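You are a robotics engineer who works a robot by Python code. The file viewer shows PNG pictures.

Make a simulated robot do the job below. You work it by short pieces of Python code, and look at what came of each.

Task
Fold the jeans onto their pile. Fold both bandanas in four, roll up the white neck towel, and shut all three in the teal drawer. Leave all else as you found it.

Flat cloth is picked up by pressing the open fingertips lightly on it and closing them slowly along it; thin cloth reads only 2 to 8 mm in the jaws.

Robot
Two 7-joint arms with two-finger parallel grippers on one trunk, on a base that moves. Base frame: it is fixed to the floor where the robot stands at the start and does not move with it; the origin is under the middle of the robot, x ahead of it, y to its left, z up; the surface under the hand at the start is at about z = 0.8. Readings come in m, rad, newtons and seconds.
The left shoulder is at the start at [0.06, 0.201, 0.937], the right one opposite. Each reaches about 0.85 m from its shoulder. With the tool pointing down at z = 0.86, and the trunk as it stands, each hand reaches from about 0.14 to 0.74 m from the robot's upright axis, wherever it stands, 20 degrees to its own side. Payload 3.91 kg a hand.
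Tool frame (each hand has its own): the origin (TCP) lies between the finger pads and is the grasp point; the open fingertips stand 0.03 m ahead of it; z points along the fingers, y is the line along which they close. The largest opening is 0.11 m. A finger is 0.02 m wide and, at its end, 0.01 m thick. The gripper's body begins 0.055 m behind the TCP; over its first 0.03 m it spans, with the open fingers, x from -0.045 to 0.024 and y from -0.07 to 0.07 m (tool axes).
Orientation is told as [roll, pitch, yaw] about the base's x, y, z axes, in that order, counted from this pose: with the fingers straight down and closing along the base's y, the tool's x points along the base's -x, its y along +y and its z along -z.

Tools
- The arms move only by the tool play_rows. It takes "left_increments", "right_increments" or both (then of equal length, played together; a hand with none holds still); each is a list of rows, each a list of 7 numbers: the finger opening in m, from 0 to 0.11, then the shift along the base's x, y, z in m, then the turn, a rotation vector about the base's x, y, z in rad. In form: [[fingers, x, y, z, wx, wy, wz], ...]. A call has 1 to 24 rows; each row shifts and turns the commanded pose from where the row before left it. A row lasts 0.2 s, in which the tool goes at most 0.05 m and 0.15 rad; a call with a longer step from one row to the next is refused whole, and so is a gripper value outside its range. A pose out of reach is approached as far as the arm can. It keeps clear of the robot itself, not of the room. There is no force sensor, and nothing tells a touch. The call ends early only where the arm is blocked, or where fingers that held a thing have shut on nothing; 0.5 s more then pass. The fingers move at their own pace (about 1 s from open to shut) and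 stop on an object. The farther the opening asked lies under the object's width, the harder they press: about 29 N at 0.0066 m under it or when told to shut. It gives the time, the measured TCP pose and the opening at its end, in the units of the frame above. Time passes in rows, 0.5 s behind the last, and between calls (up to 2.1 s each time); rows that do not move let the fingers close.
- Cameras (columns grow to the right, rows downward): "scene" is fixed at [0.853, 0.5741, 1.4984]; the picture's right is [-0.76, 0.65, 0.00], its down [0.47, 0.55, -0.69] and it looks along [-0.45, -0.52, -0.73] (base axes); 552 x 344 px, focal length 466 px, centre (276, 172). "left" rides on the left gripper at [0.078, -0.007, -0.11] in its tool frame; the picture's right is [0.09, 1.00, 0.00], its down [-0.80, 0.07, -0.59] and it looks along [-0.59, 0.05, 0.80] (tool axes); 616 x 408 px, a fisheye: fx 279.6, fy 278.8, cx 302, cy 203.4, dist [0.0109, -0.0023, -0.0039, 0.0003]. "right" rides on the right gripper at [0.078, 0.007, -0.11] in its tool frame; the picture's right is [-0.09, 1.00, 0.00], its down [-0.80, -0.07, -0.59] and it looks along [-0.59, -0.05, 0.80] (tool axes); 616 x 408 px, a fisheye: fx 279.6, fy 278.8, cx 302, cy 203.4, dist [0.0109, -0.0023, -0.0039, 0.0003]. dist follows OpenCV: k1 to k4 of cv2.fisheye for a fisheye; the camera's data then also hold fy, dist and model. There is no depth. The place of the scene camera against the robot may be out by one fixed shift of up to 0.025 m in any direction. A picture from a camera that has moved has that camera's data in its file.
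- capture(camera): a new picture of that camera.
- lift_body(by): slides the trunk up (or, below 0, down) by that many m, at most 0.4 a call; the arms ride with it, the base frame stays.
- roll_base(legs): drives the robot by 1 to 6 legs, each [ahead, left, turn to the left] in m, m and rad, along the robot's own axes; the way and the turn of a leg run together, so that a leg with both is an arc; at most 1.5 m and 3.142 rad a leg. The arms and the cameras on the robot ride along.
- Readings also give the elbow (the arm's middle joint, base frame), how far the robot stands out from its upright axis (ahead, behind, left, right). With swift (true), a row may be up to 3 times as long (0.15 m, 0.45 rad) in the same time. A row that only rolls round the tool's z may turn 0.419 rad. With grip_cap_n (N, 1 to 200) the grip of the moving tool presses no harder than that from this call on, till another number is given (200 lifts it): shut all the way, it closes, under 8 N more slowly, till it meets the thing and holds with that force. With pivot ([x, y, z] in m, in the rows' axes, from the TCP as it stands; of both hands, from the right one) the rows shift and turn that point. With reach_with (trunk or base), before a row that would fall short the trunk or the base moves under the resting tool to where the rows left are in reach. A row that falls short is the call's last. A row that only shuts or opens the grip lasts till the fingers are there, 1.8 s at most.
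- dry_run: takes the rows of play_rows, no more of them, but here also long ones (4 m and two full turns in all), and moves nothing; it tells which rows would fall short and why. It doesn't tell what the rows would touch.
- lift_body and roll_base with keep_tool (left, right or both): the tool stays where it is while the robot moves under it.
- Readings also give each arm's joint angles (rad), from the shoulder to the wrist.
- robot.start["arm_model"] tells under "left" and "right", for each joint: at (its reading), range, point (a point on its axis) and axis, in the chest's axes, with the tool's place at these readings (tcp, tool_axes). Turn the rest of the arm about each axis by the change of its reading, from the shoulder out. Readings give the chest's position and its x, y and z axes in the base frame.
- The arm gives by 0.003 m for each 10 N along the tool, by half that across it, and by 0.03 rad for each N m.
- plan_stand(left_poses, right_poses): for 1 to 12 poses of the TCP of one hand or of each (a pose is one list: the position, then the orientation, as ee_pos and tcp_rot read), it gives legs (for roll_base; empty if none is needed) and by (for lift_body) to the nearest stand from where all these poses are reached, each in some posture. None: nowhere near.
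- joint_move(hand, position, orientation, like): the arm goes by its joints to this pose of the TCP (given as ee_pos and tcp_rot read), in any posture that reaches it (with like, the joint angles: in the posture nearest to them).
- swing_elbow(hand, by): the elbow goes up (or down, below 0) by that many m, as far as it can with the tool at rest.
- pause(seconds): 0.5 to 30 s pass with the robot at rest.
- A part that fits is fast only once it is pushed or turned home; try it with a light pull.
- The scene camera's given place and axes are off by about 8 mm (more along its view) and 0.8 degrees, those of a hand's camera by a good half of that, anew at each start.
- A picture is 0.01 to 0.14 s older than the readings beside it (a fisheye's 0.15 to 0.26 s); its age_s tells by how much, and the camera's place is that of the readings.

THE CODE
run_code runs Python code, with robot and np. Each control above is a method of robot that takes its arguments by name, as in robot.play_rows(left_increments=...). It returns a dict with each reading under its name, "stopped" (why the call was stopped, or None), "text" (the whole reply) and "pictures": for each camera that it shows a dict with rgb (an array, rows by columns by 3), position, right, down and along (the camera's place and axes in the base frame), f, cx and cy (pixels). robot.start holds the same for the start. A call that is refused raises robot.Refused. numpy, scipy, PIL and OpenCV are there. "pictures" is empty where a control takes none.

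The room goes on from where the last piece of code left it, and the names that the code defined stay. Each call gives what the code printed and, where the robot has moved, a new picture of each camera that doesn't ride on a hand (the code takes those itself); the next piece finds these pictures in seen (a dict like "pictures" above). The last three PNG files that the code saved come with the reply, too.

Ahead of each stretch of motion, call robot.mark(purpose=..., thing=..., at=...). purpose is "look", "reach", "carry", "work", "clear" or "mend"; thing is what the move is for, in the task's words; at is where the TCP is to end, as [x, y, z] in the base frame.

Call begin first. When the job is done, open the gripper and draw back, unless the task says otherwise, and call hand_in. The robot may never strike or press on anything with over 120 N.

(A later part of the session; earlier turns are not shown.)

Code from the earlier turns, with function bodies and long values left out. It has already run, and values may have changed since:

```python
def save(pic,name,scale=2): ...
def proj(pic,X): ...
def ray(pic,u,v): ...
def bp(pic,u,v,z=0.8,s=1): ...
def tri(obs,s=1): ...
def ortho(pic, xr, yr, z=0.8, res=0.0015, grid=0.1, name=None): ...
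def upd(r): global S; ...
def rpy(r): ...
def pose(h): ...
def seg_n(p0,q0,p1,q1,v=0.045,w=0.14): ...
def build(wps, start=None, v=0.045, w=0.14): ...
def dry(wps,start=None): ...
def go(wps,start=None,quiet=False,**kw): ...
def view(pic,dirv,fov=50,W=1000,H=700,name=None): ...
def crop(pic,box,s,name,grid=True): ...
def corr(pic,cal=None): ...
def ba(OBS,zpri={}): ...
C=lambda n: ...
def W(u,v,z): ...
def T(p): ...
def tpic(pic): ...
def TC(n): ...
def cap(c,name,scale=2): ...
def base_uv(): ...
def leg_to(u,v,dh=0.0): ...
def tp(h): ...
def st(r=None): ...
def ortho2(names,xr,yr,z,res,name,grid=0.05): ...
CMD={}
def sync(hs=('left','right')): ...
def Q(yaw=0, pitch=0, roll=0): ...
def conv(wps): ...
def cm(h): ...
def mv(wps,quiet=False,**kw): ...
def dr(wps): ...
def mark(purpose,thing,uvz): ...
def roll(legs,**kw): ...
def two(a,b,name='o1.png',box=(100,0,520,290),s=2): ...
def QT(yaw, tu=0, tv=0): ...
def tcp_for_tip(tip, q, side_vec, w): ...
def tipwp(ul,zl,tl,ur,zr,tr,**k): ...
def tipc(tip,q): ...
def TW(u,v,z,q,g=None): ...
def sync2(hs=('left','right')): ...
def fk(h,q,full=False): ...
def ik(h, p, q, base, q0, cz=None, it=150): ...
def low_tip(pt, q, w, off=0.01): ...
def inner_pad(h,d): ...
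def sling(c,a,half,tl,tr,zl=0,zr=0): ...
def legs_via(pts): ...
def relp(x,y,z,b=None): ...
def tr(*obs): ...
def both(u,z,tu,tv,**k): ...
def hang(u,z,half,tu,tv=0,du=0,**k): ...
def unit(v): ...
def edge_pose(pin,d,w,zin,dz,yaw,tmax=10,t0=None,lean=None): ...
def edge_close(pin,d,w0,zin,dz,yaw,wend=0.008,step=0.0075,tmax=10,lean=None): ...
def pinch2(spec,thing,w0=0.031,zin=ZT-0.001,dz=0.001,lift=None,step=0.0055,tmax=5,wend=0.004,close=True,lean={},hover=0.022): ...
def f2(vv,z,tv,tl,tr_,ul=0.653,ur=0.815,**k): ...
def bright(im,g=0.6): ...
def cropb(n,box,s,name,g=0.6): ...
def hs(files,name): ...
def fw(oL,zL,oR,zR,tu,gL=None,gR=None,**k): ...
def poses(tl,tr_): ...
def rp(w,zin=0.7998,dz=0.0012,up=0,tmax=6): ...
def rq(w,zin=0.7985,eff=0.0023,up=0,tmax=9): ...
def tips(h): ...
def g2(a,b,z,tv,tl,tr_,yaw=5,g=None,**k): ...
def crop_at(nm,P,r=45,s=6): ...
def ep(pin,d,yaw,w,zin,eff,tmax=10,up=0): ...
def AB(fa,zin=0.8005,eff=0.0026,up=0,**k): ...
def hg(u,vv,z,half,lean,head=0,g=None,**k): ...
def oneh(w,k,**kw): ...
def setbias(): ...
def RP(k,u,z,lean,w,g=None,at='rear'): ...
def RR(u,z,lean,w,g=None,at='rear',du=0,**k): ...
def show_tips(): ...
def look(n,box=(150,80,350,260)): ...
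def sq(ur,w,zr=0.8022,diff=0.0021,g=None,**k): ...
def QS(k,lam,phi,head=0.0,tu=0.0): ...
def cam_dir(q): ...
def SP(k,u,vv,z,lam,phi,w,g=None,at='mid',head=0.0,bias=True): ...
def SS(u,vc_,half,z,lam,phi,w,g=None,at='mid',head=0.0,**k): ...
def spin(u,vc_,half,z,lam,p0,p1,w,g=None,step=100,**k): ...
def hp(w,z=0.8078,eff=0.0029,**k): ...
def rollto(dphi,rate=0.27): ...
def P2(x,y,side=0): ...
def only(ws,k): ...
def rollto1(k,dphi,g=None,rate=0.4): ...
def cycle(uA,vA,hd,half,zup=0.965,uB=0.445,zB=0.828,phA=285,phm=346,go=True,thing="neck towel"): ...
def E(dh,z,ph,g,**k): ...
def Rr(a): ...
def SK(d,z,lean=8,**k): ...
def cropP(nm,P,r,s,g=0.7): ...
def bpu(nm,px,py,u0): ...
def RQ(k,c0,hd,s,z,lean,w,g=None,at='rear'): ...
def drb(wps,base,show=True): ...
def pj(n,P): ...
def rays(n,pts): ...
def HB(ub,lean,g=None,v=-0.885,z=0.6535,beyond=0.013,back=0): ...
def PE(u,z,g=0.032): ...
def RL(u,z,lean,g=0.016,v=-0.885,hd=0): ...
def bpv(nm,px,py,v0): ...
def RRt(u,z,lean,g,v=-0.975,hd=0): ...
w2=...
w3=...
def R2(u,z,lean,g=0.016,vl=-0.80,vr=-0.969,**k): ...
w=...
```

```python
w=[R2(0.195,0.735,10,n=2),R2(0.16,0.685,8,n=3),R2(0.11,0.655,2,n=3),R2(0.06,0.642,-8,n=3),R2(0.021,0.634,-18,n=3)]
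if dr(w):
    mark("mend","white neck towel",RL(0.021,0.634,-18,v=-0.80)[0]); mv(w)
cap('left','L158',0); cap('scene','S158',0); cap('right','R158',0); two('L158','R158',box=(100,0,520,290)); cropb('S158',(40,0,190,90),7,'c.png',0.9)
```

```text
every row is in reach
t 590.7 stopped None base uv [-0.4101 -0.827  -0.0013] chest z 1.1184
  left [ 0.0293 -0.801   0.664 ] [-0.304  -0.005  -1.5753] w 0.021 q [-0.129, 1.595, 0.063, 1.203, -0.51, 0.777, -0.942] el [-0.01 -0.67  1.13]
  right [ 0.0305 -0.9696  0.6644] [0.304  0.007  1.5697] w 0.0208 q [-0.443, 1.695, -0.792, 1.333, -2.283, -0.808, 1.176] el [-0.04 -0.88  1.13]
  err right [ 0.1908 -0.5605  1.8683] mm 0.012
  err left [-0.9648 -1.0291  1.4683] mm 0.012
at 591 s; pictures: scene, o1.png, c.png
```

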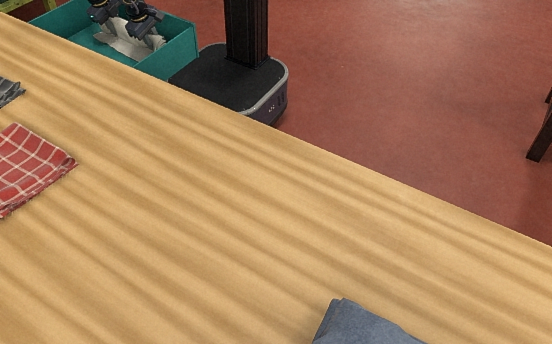

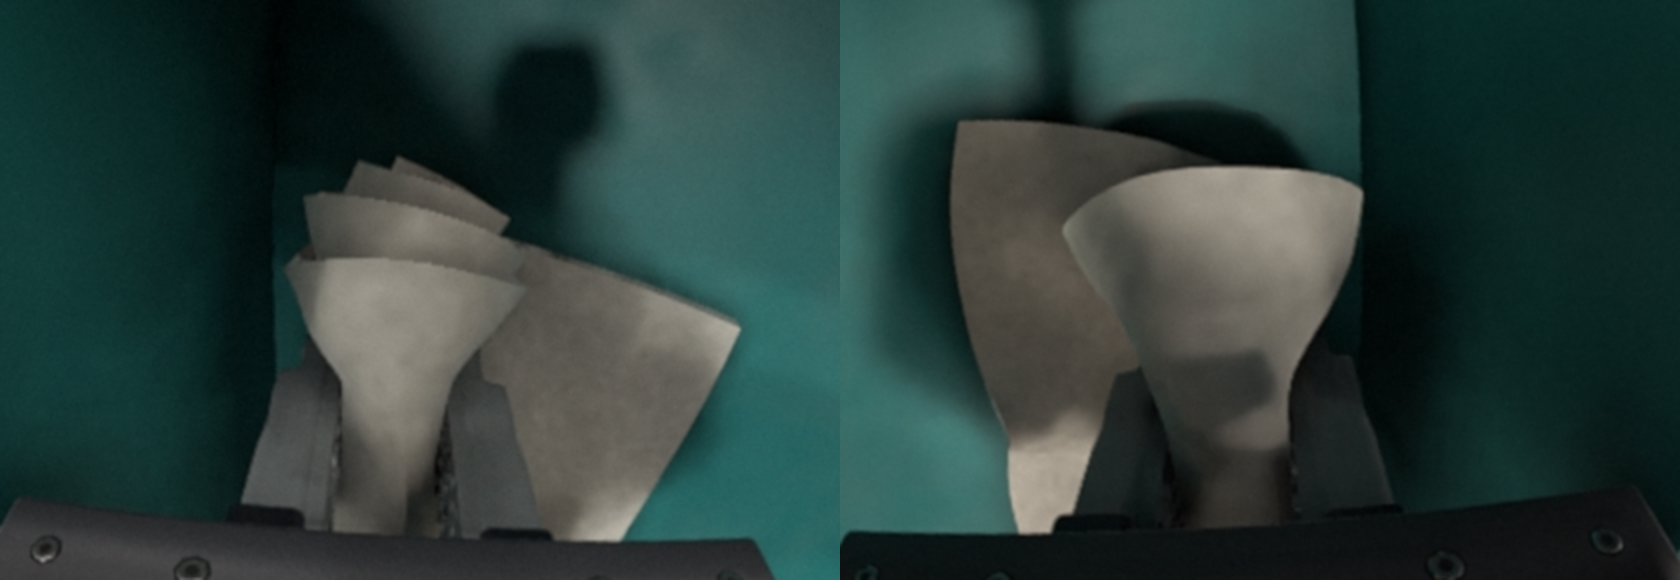

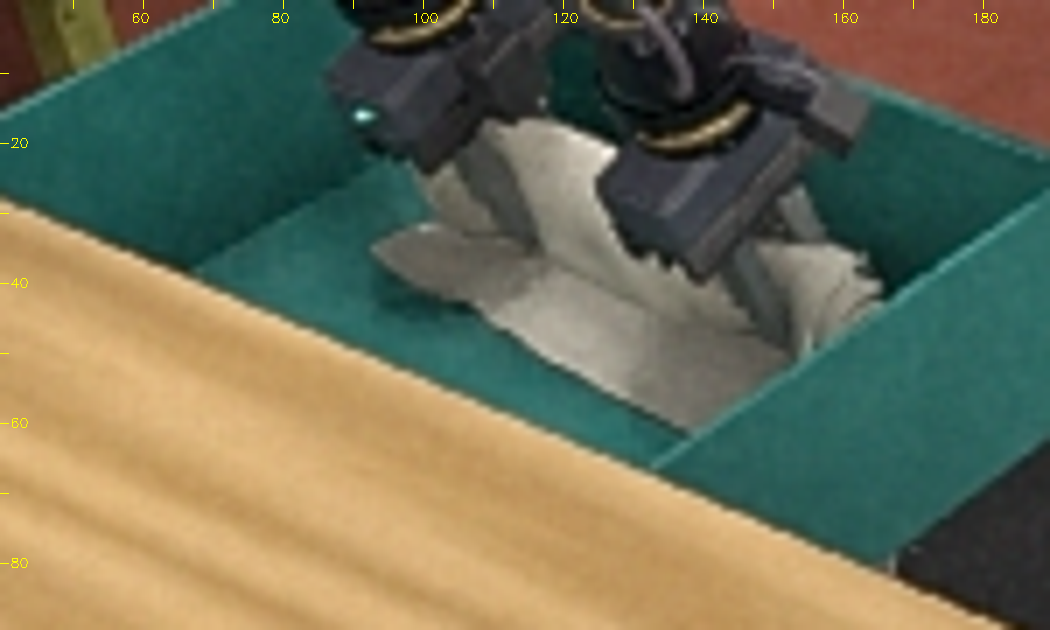

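```python
w=[R2(0.025,0.639,-18,0.06,n=2),R2(0.028,0.645,-18,0.06,n=2),R2(0.045,0.70,-14,0.06,n=3),R2(0.08,0.78,-3,0.055)]
if dr(w):
    mark("clear","white neck towel",RL(0.08,0.78,-3,v=-0.80)[0]); mv(w)
cap('left','L159',0); cap('scene','S159',0); cap('right','R159',0); two('L159','R159',box=(100,0,520,290)); cropb('S159',(40,0,190,90),7,'c.png',0.9)
ortho2(['L159','R159'],[(-0.05,0.18)]*2,[(-0.95,-0.68),(-1.08,-0.82)],0.635,0.0004,'a.png',0.02)
```

```text
every row is in reach
t 594.7 stopped None base uv [-0.4101 -0.827  -0.0013] chest z 1.1196
  left [ 0.0802 -0.8005  0.81  ] [-0.052  -0.     -1.5683] w 0.0548 q [-0.269, 1.203, 0.024, 1.475, -0.553, 0.695, -0.813] el [-0.04 -0.66  1.26]
  right [ 0.0815 -0.97    0.8109] [0.056  0.002  1.5677] w 0.0546 q [-0.63, 1.34, -0.887, 1.597, -2.276, -0.731, 1.096] el [-0.08 -0.87  1.26]
  err right [-0.103  -0.9794  0.9411] mm 0.005
  err left [-1.346  -0.467   0.0411] mm 0.002
at 595 s; pictures: scene, o1.png, c.png, a.png
```

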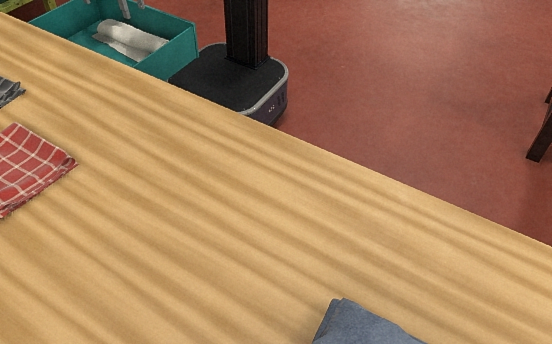

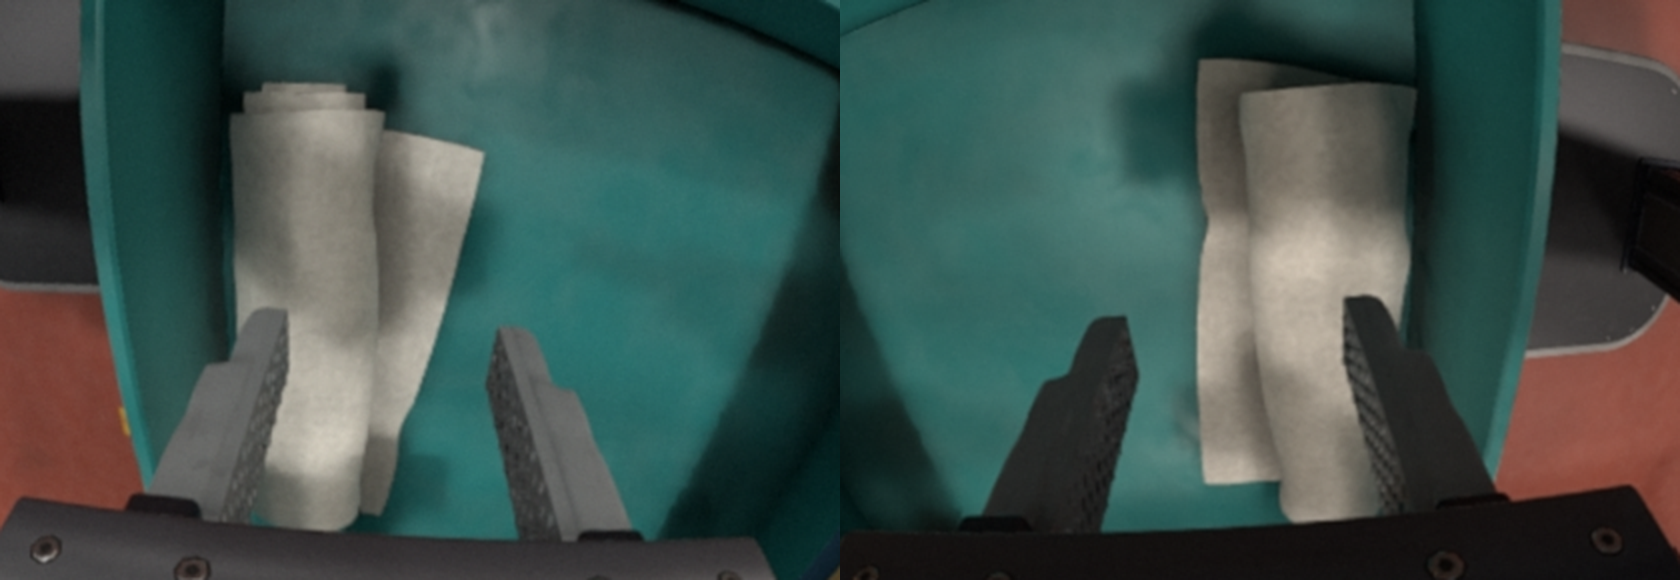

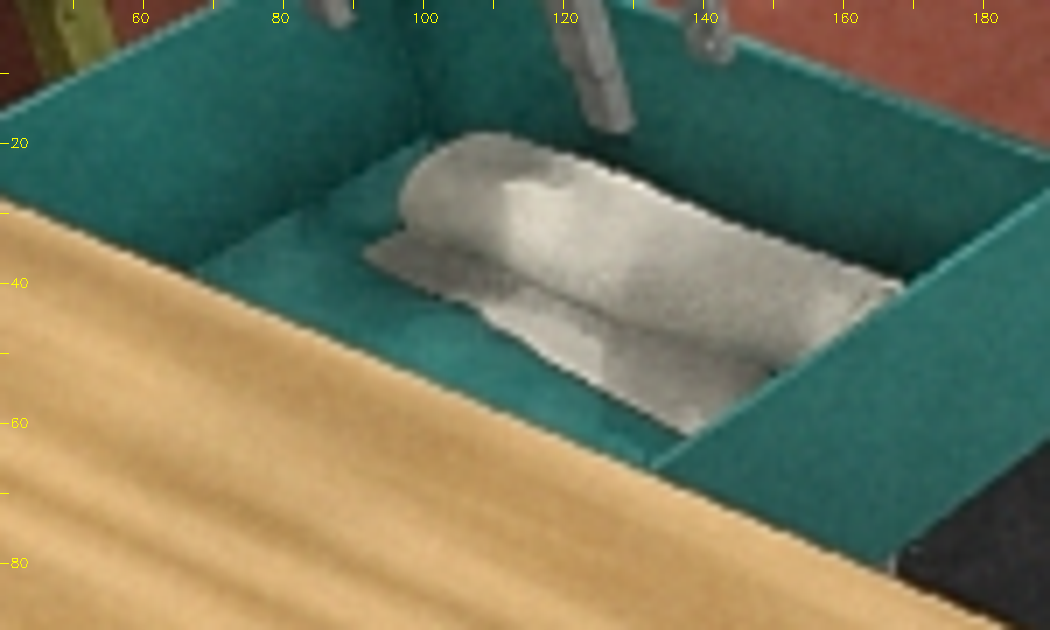

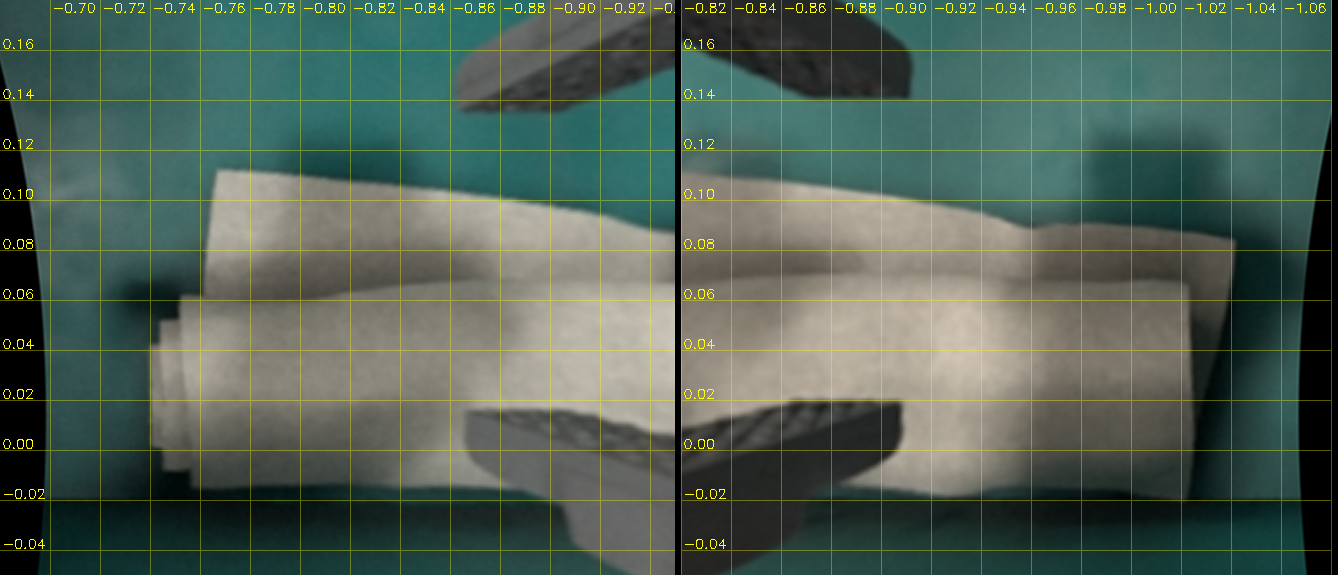

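```python
cropb('L159',(190,30,370,290),4,'a.png',0.8); cropb('R159',(250,10,430,290),4,'b.png',0.8)
print('lip L corner',tr(('L159',342,76),('R159',282.5,241.5),('S159',138,62)))
print('lip R corner',tr(('L159',288.5,257),('R159',279,30),('S159',91.5,35.5)))
```

```text
lip L corner (array([ 0.1147, -0.7729,  0.6313]), array([0.0055, 0.0018, 0.0053]))
lip R corner (array([ 0.0791, -1.0373,  0.6252]), array([0.0007, 0.0065, 0.0065]))
at 595 s; pictures: a.png, b.png
```

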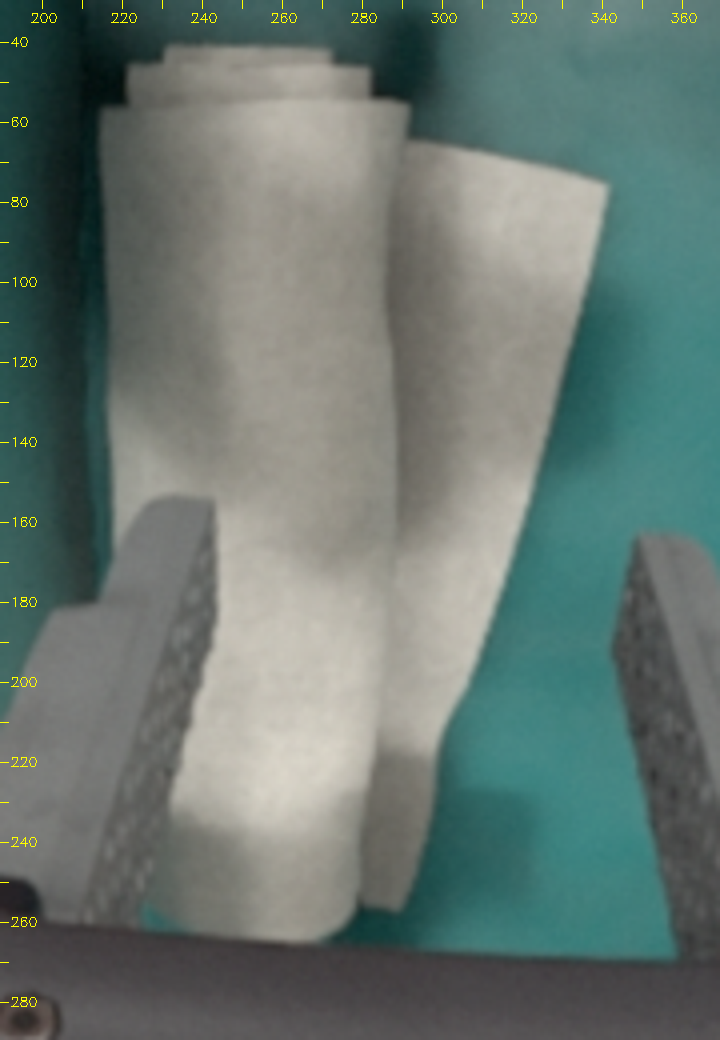

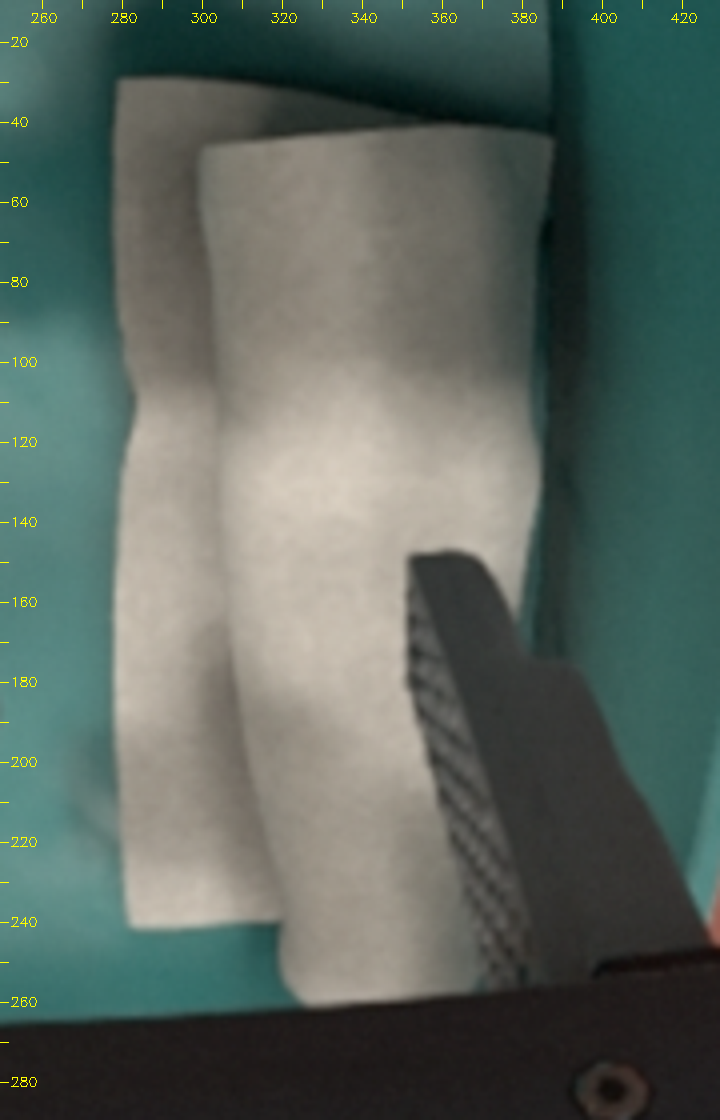

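```python
def R3(ul,ur,z,lean,g,**k): return dict(L=RL(ul,z,lean,g,v=-0.805),R=RRt(ur,z,lean,g,v=-0.962),**k)
w=[R3(0.034,0.034,0.70,-15,0.06),R3(0.023,0.024,0.649,-18,0.06,n=3)]
w2=[R3(0.0225,0.0235,0.648,-18,0.035),R3(0.022,0.023,0.647,-18,0.012),R3(0.023,0.024,0.649,-18,0.010,n=4)]
w3=[R3(0.085,0.06,0.651,-30,0.010,n=6)]
if dr(w+w2+w3):
    mark("reach","white neck towel",RL(0.023,0.649,-18,v=-0.805)[0]); mv(w,quiet=True); print([(tp(h)[0]-cm(h)[0]).round(4) for h in CMD])
    mark("work","white neck towel",RL(0.085,0.651,-30,v=-0.805)[0]); mv(w2)
cap('left','L160',0); cap('scene','S160',0); cap('right','R160',0); two('L160','R160',box=(100,0,520,290)); cropb('S160',(40,0,190,90),7,'c.png',0.9)
```

```text
every row is in reach
[array([-0.0015, -0.0007,  0.0005]), array([-0.0008, -0.0007,  0.0013])]
t 599.1 stopped None base uv [-0.4101 -0.827  -0.0003] chest z 1.1183
  left [ 0.0312 -0.8056  0.6772] [-0.312  -0.002  -1.5733] w 0.0195 q [-0.141, 1.571, 0.073, 1.21, -0.499, 0.805, -0.937] el [-0.01 -0.67  1.13]
  right [ 0.0323 -0.9631  0.6792] [0.316  0.     1.5717] w 0.016 q [-0.464, 1.665, -0.794, 1.347, -2.297, -0.84, 1.189] el [-0.05 -0.88  1.14]
  err right [-0.9262 -1.1236  1.6683] mm 0.002
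  err left [-1.0388 -0.5976 -0.3317] mm 0.004
at 599 s; pictures: scene, o1.png, c.png
```

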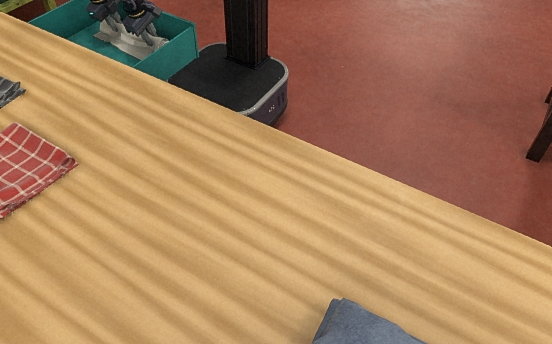

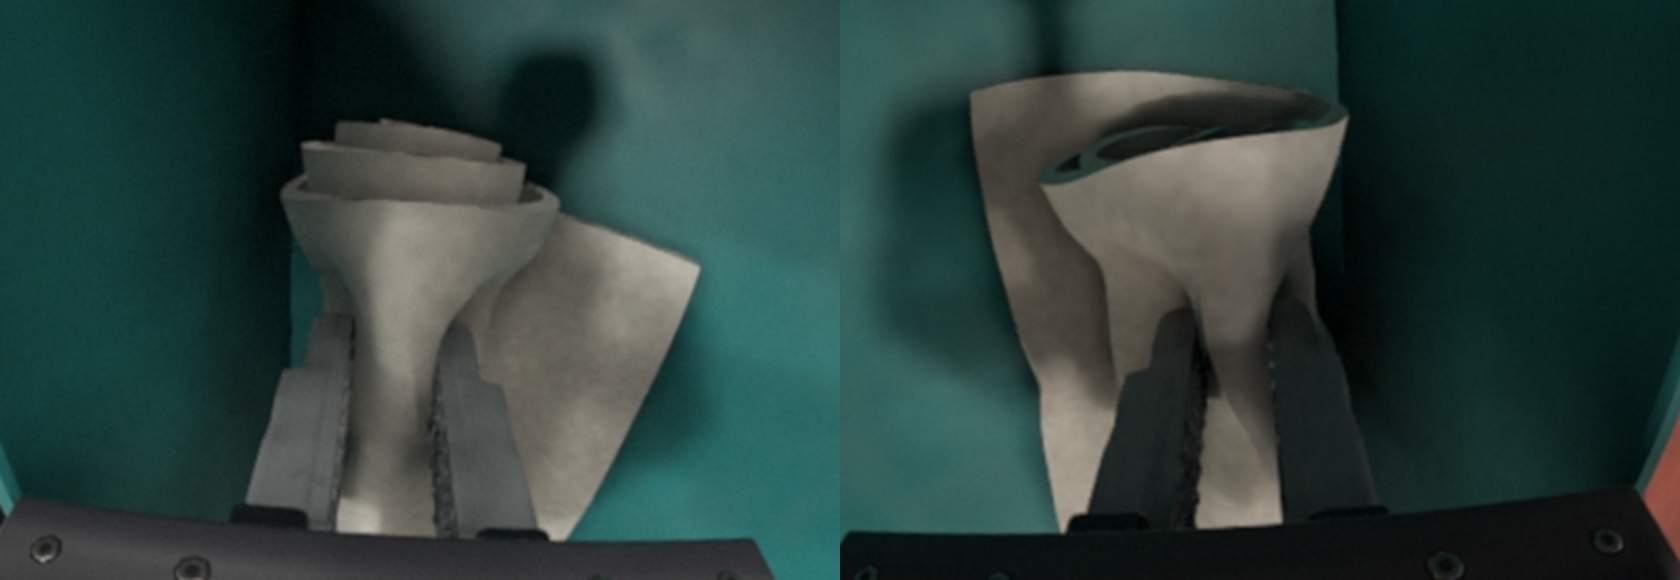

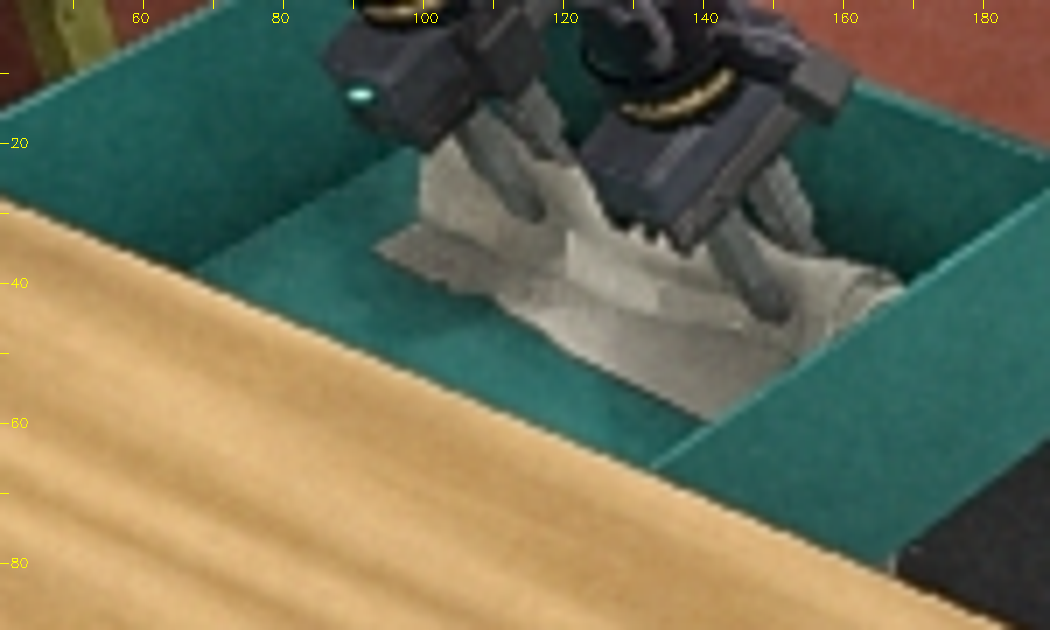

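```python
w3=[R3(0.080,0.060,0.649,-30,0.010,n=6)]
if dr(w3): mv(w3)
cap('left','L161',0); cap('scene','S161',0); cap('right','R161',0); two('L161','R161',box=(100,0,520,290)); cropb('S161',(40,0,190,90),7,'c.png',0.9)
ortho2(['L161','R161'],[(-0.05,0.18)]*2,[(-0.95,-0.68),(-1.08,-0.82)],0.625,0.0004,'a.png',0.02)
```

```text
every row is in reach
t 600.8 stopped None base uv [-0.4101 -0.827  -0.0003] chest z 1.1184
  left [ 0.0941 -0.8062  0.6751] [-0.522  -0.005  -1.5723] w 0.0193 q [-0.099, 1.845, 0.159, 0.506, -0.405, 1.389, -1.182] el [-0.02 -0.69  1.04]
  right [ 0.0742 -0.9625  0.6765] [0.522  0.002  1.5677] w 0.0155 q [-0.311, 1.798, -0.885, 0.883, -2.419, -1.269, 1.391] el [-0.03 -0.91  1.08]
  err right [-0.813  -0.5242  1.5192] mm 0.004
  err left [-0.8731 -1.1699  0.1192] mm 0.005
at 601 s; pictures: scene, o1.png, c.png, a.png
```

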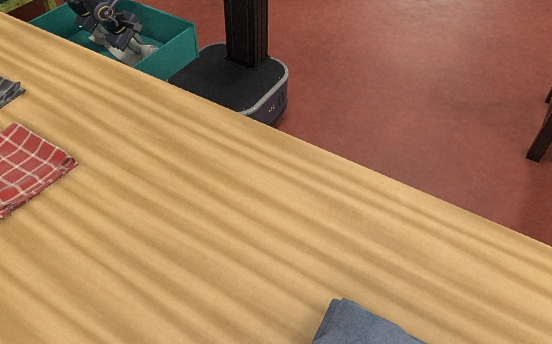

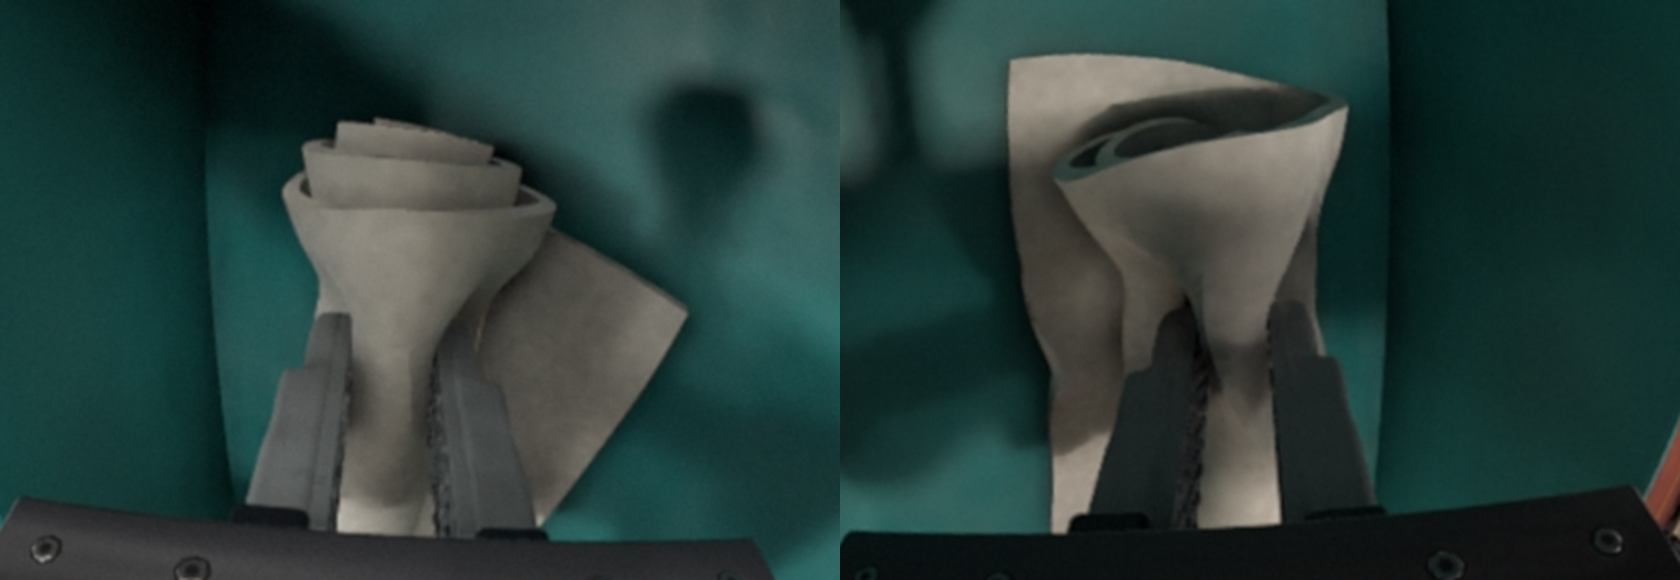

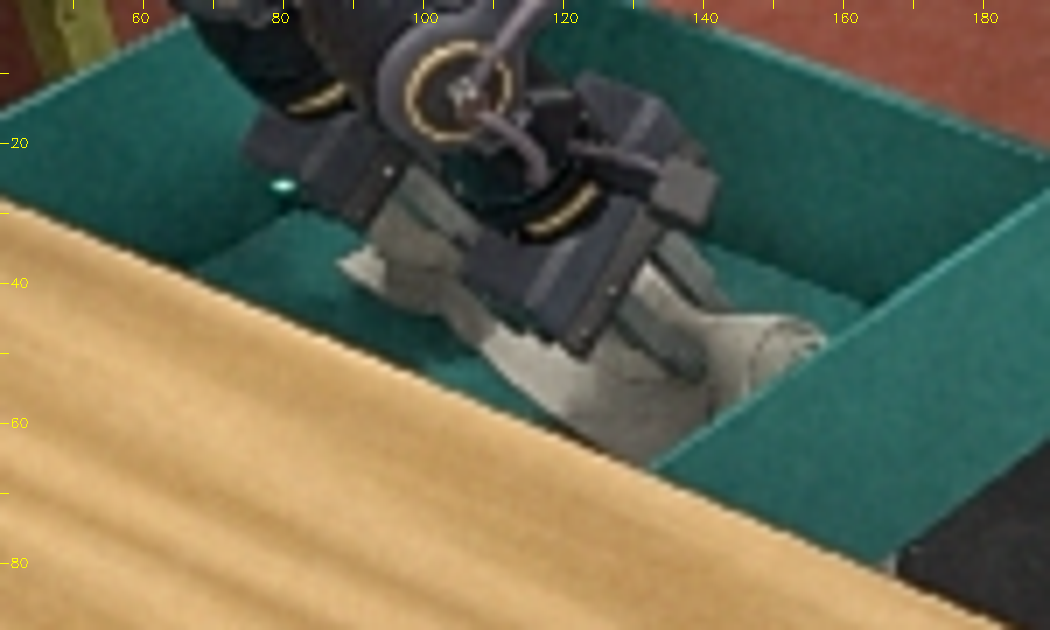

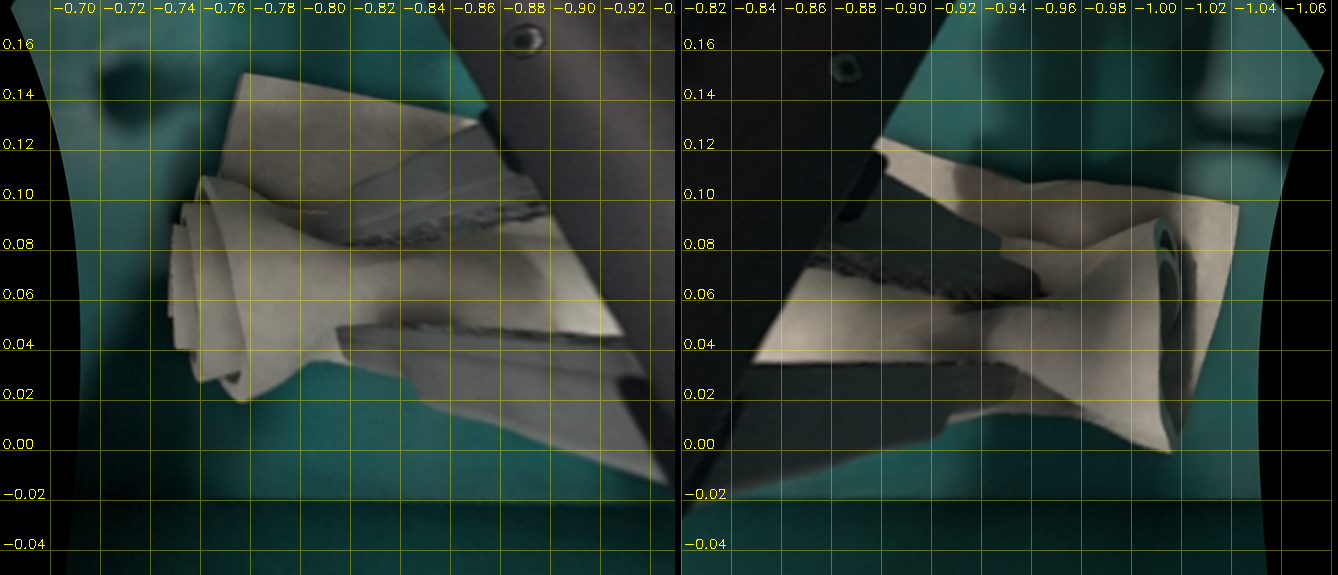

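```python
mark("work","white neck towel",RL(0.028,0.647,-52,v=-0.805)[0])
roll([leg_to(-0.31,-0.845,0)],keep_tool='both'); sync()
w=[R3(0.055,0.047,0.649,-42,0.010,n=3),R3(0.028,0.034,0.648,-53,0.010,n=4)]
if dr(w): mv(w)
cap('left','L162',0); cap('scene','S162',0); cap('right','R162',0); two('L162','R162',box=(100,0,520,290)); cropb('S162',(40,0,190,90),7,'c.png',0.9)
ortho2(['L162','R162'],[(-0.05,0.18)]*2,[(-0.95,-0.68),(-1.08,-0.82)],0.625,0.0004,'a.png',0.02)
```

```text
t 603.4 stopped None base uv [-0.3103 -0.8447  0.0037] chest z 1.1176
  left [ 0.0923 -0.8051  0.6748] [-0.518  -0.005  -1.5703] w 0.0193 q [-0.066, 1.604, 0.11, 1.19, -0.442, 0.972, -1.021] el [ 0.09 -0.67  1.11]
  right [ 0.0741 -0.9623  0.6768] [0.52   0.002  1.5697] w 0.0155 q [-0.499, 1.71, -0.764, 1.37, -2.34, -0.983, 1.251] el [ 0.05 -0.88  1.13]
every row is in reach
t 605.6 stopped None base uv [-0.3103 -0.8446  0.0037] chest z 1.1176
  left [ 0.0524 -0.8054  0.6661] [-0.92    0.     -1.5683] w 0.0189 q [-0.005, 1.82, 0.159, 0.878, -0.332, 1.429, -1.131] el [ 0.08 -0.67  1.04]
  right [ 0.0585 -0.9618  0.6665] [0.922  0.002  1.5727] w 0.0147 q [-0.332, 1.897, -0.796, 0.962, -2.473, -1.487, 1.41] el [ 0.05 -0.91  1.05]
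  err right [0.5164 0.196  0.4455] mm 0.004
  err left [ 0.4617 -0.4422  0.0455] mm 0.006
at 606 s; pictures: scene, o1.png, c.png, a.png
```

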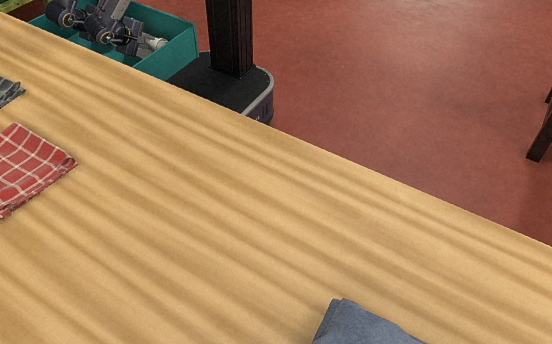

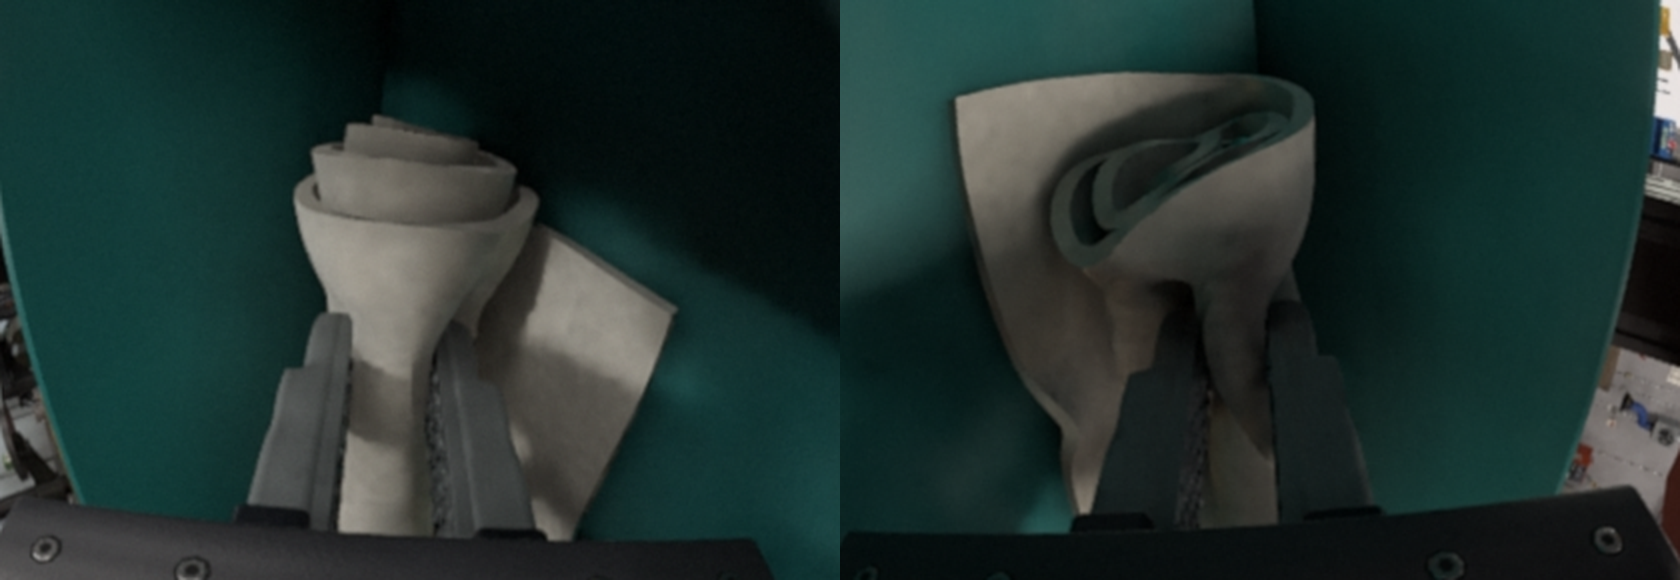

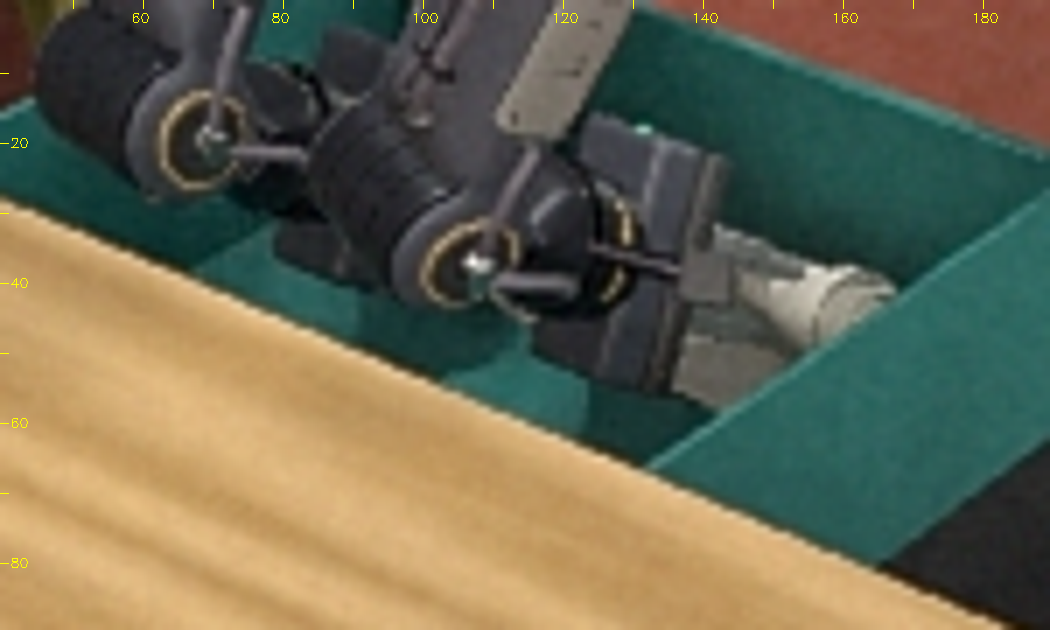

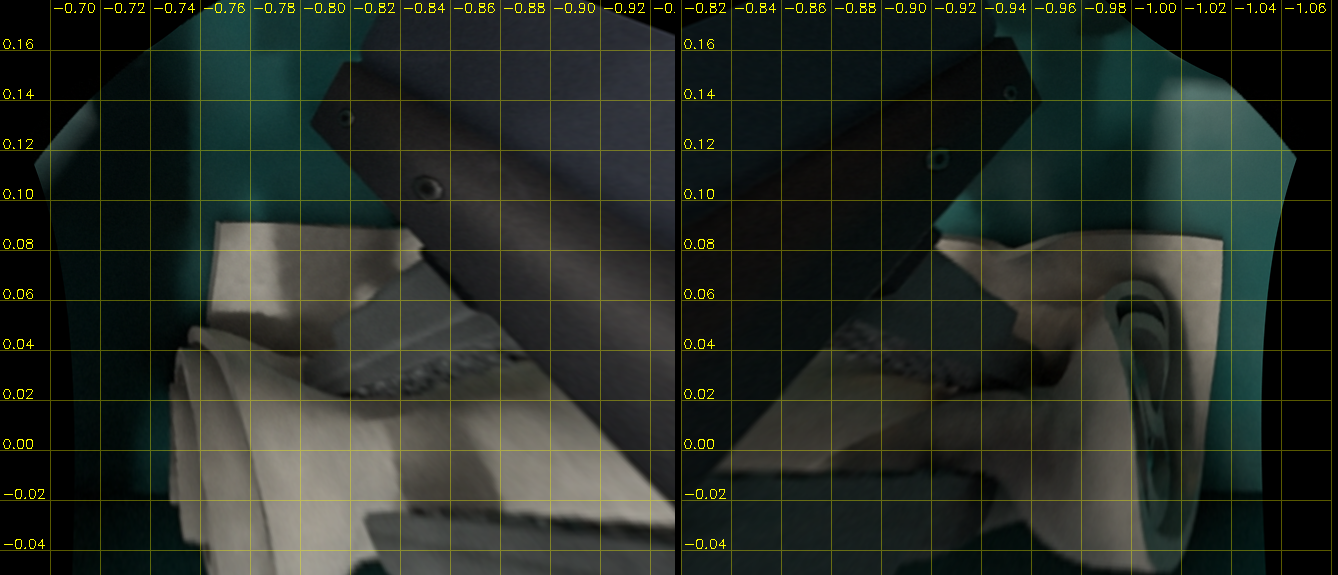

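```python
w=[R3(0.034,0.039,0.654,-52,0.04,n=2),R3(0.05,0.053,0.665,-47,0.04,n=2),R3(0.065,0.067,0.70,-35,0.045,n=2),R3(0.10,0.10,0.80,-3,0.05)]
if dr(w):
    mark("clear","white neck towel",RL(0.10,0.80,-3,v=-0.805)[0]); mv(w)
cap('left','L163',0); cap('scene','S163',0); cap('right','R163',0); two('L163','R163',box=(100,0,520,290)); cropb('S163',(40,0,190,90),7,'c.png',0.9)
ortho2(['L163','R163'],[(-0.05,0.18)]*2,[(-0.95,-0.68),(-1.08,-0.82)],0.635,0.0004,'a.png',0.02)
```

```text
every row is in reach
t 608.1 stopped None base uv [-0.3103 -0.8446  0.0037] chest z 1.1181
  left [ 0.1027 -0.8052  0.8301] [-0.052  -0.004  -1.5663] w 0.05 q [-0.353, 1.054, -0.026, 1.806, -0.595, 0.525, -0.672] el [ 0.03 -0.68  1.31]
  right [ 0.1024 -0.9618  0.8304] [0.056  0.007  1.5697] w 0.0498 q [-0.794, 1.23, -0.841, 1.902, -2.204, -0.592, 1.047] el [-0.03 -0.87  1.3 ]
  err right [0.8622 0.1785 0.4411] mm 0.008
  err left [ 1.1342 -0.1915  0.1411] mm 0.006
at 608 s; pictures: scene, o1.png, c.png, a.png
```

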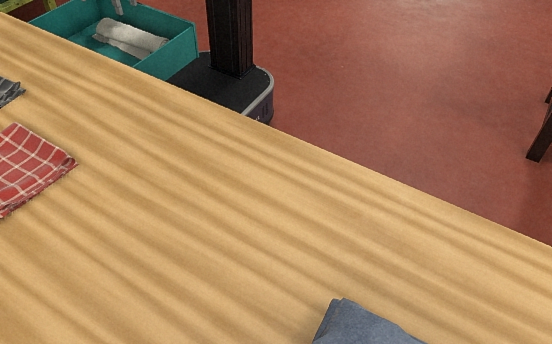

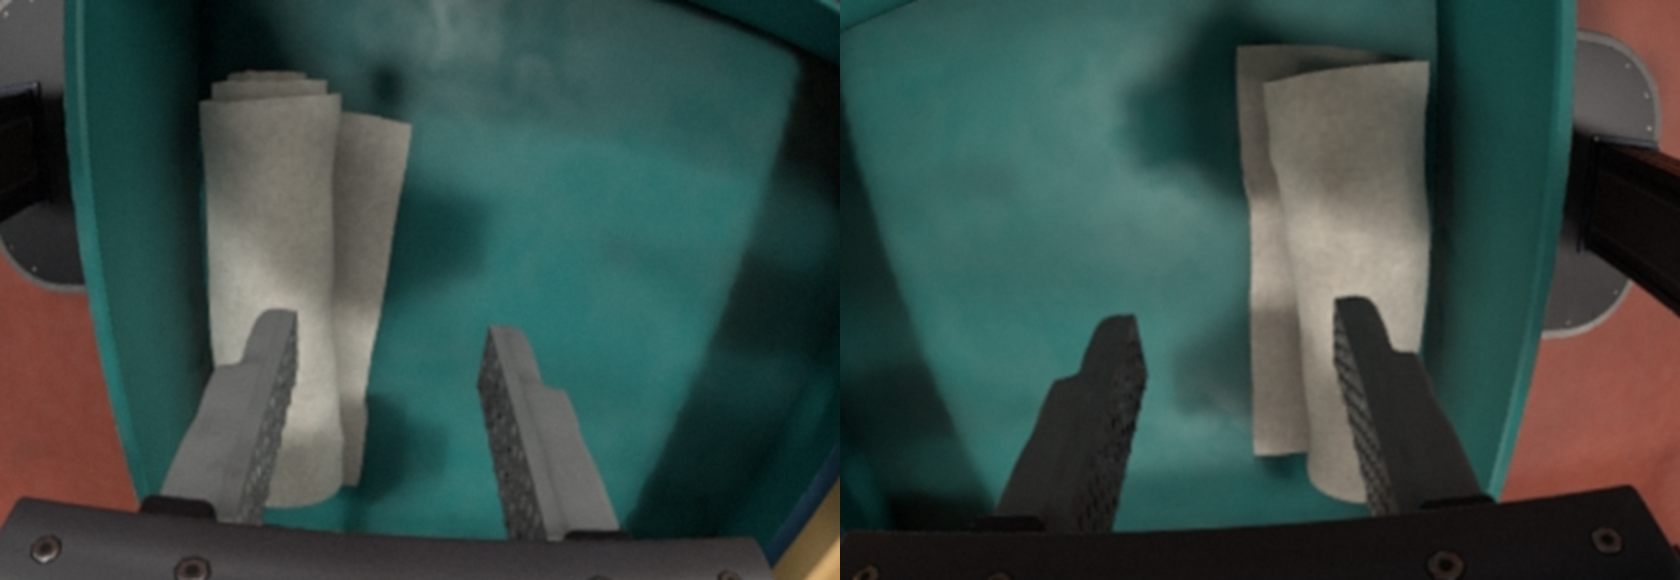

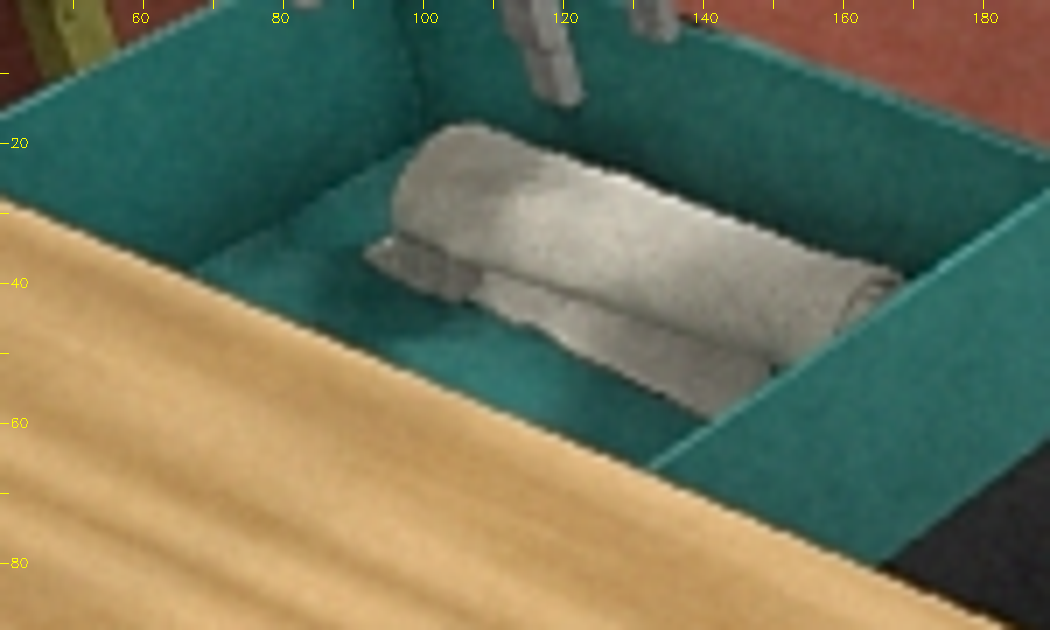

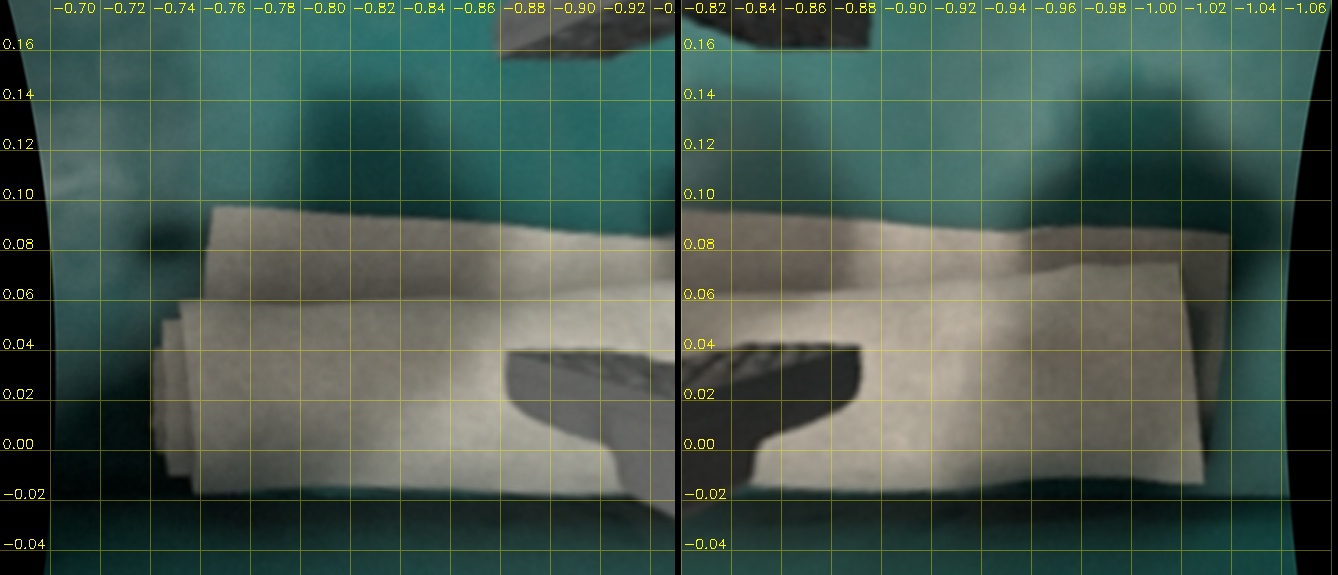

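```python
w=[hg(0.17,-0.87,0.87,0.078,0,0,0.055),hg(0.27,-0.845,0.885,0.078,0,0,0.055)]
if dr(w):
    mark("reach","dark bandana",(0.55,-0.75,0.83)); mv(w,quiet=True)
    roll([leg_to(-0.07,-0.825,0)]); sync()
cap('left','L164',0); cap('right','R164',0); two('L164','R164',box=(60,0,560,290))
ortho2(['L164','R164'],[(0.48,0.80)]*2,[(-0.98,-0.66)]*2,0.804,0.0005,'a.png',0.02)
```

```text
every row is in reach
t 612.5 stopped None base uv [-0.0722 -0.8286  0.0027] chest z 1.1167
  left [ 0.5101 -0.7495  0.9137] [ 0.002  -0.002  -1.5703] w 0.0548 q [-0.175, 1.061, 0.093, 1.227, -0.51, 0.997, -1.038] el [ 0.28 -0.62  1.29]
  right [ 0.5086 -0.9043  0.9143] [ 0.002  -0.002   1.5657] w 0.0546 q [-0.717, 1.318, -1.025, 1.236, -2.395, -1.072, 1.389] el [ 0.24 -0.85  1.27]
at 613 s; pictures: scene, o1.png, a.png
```

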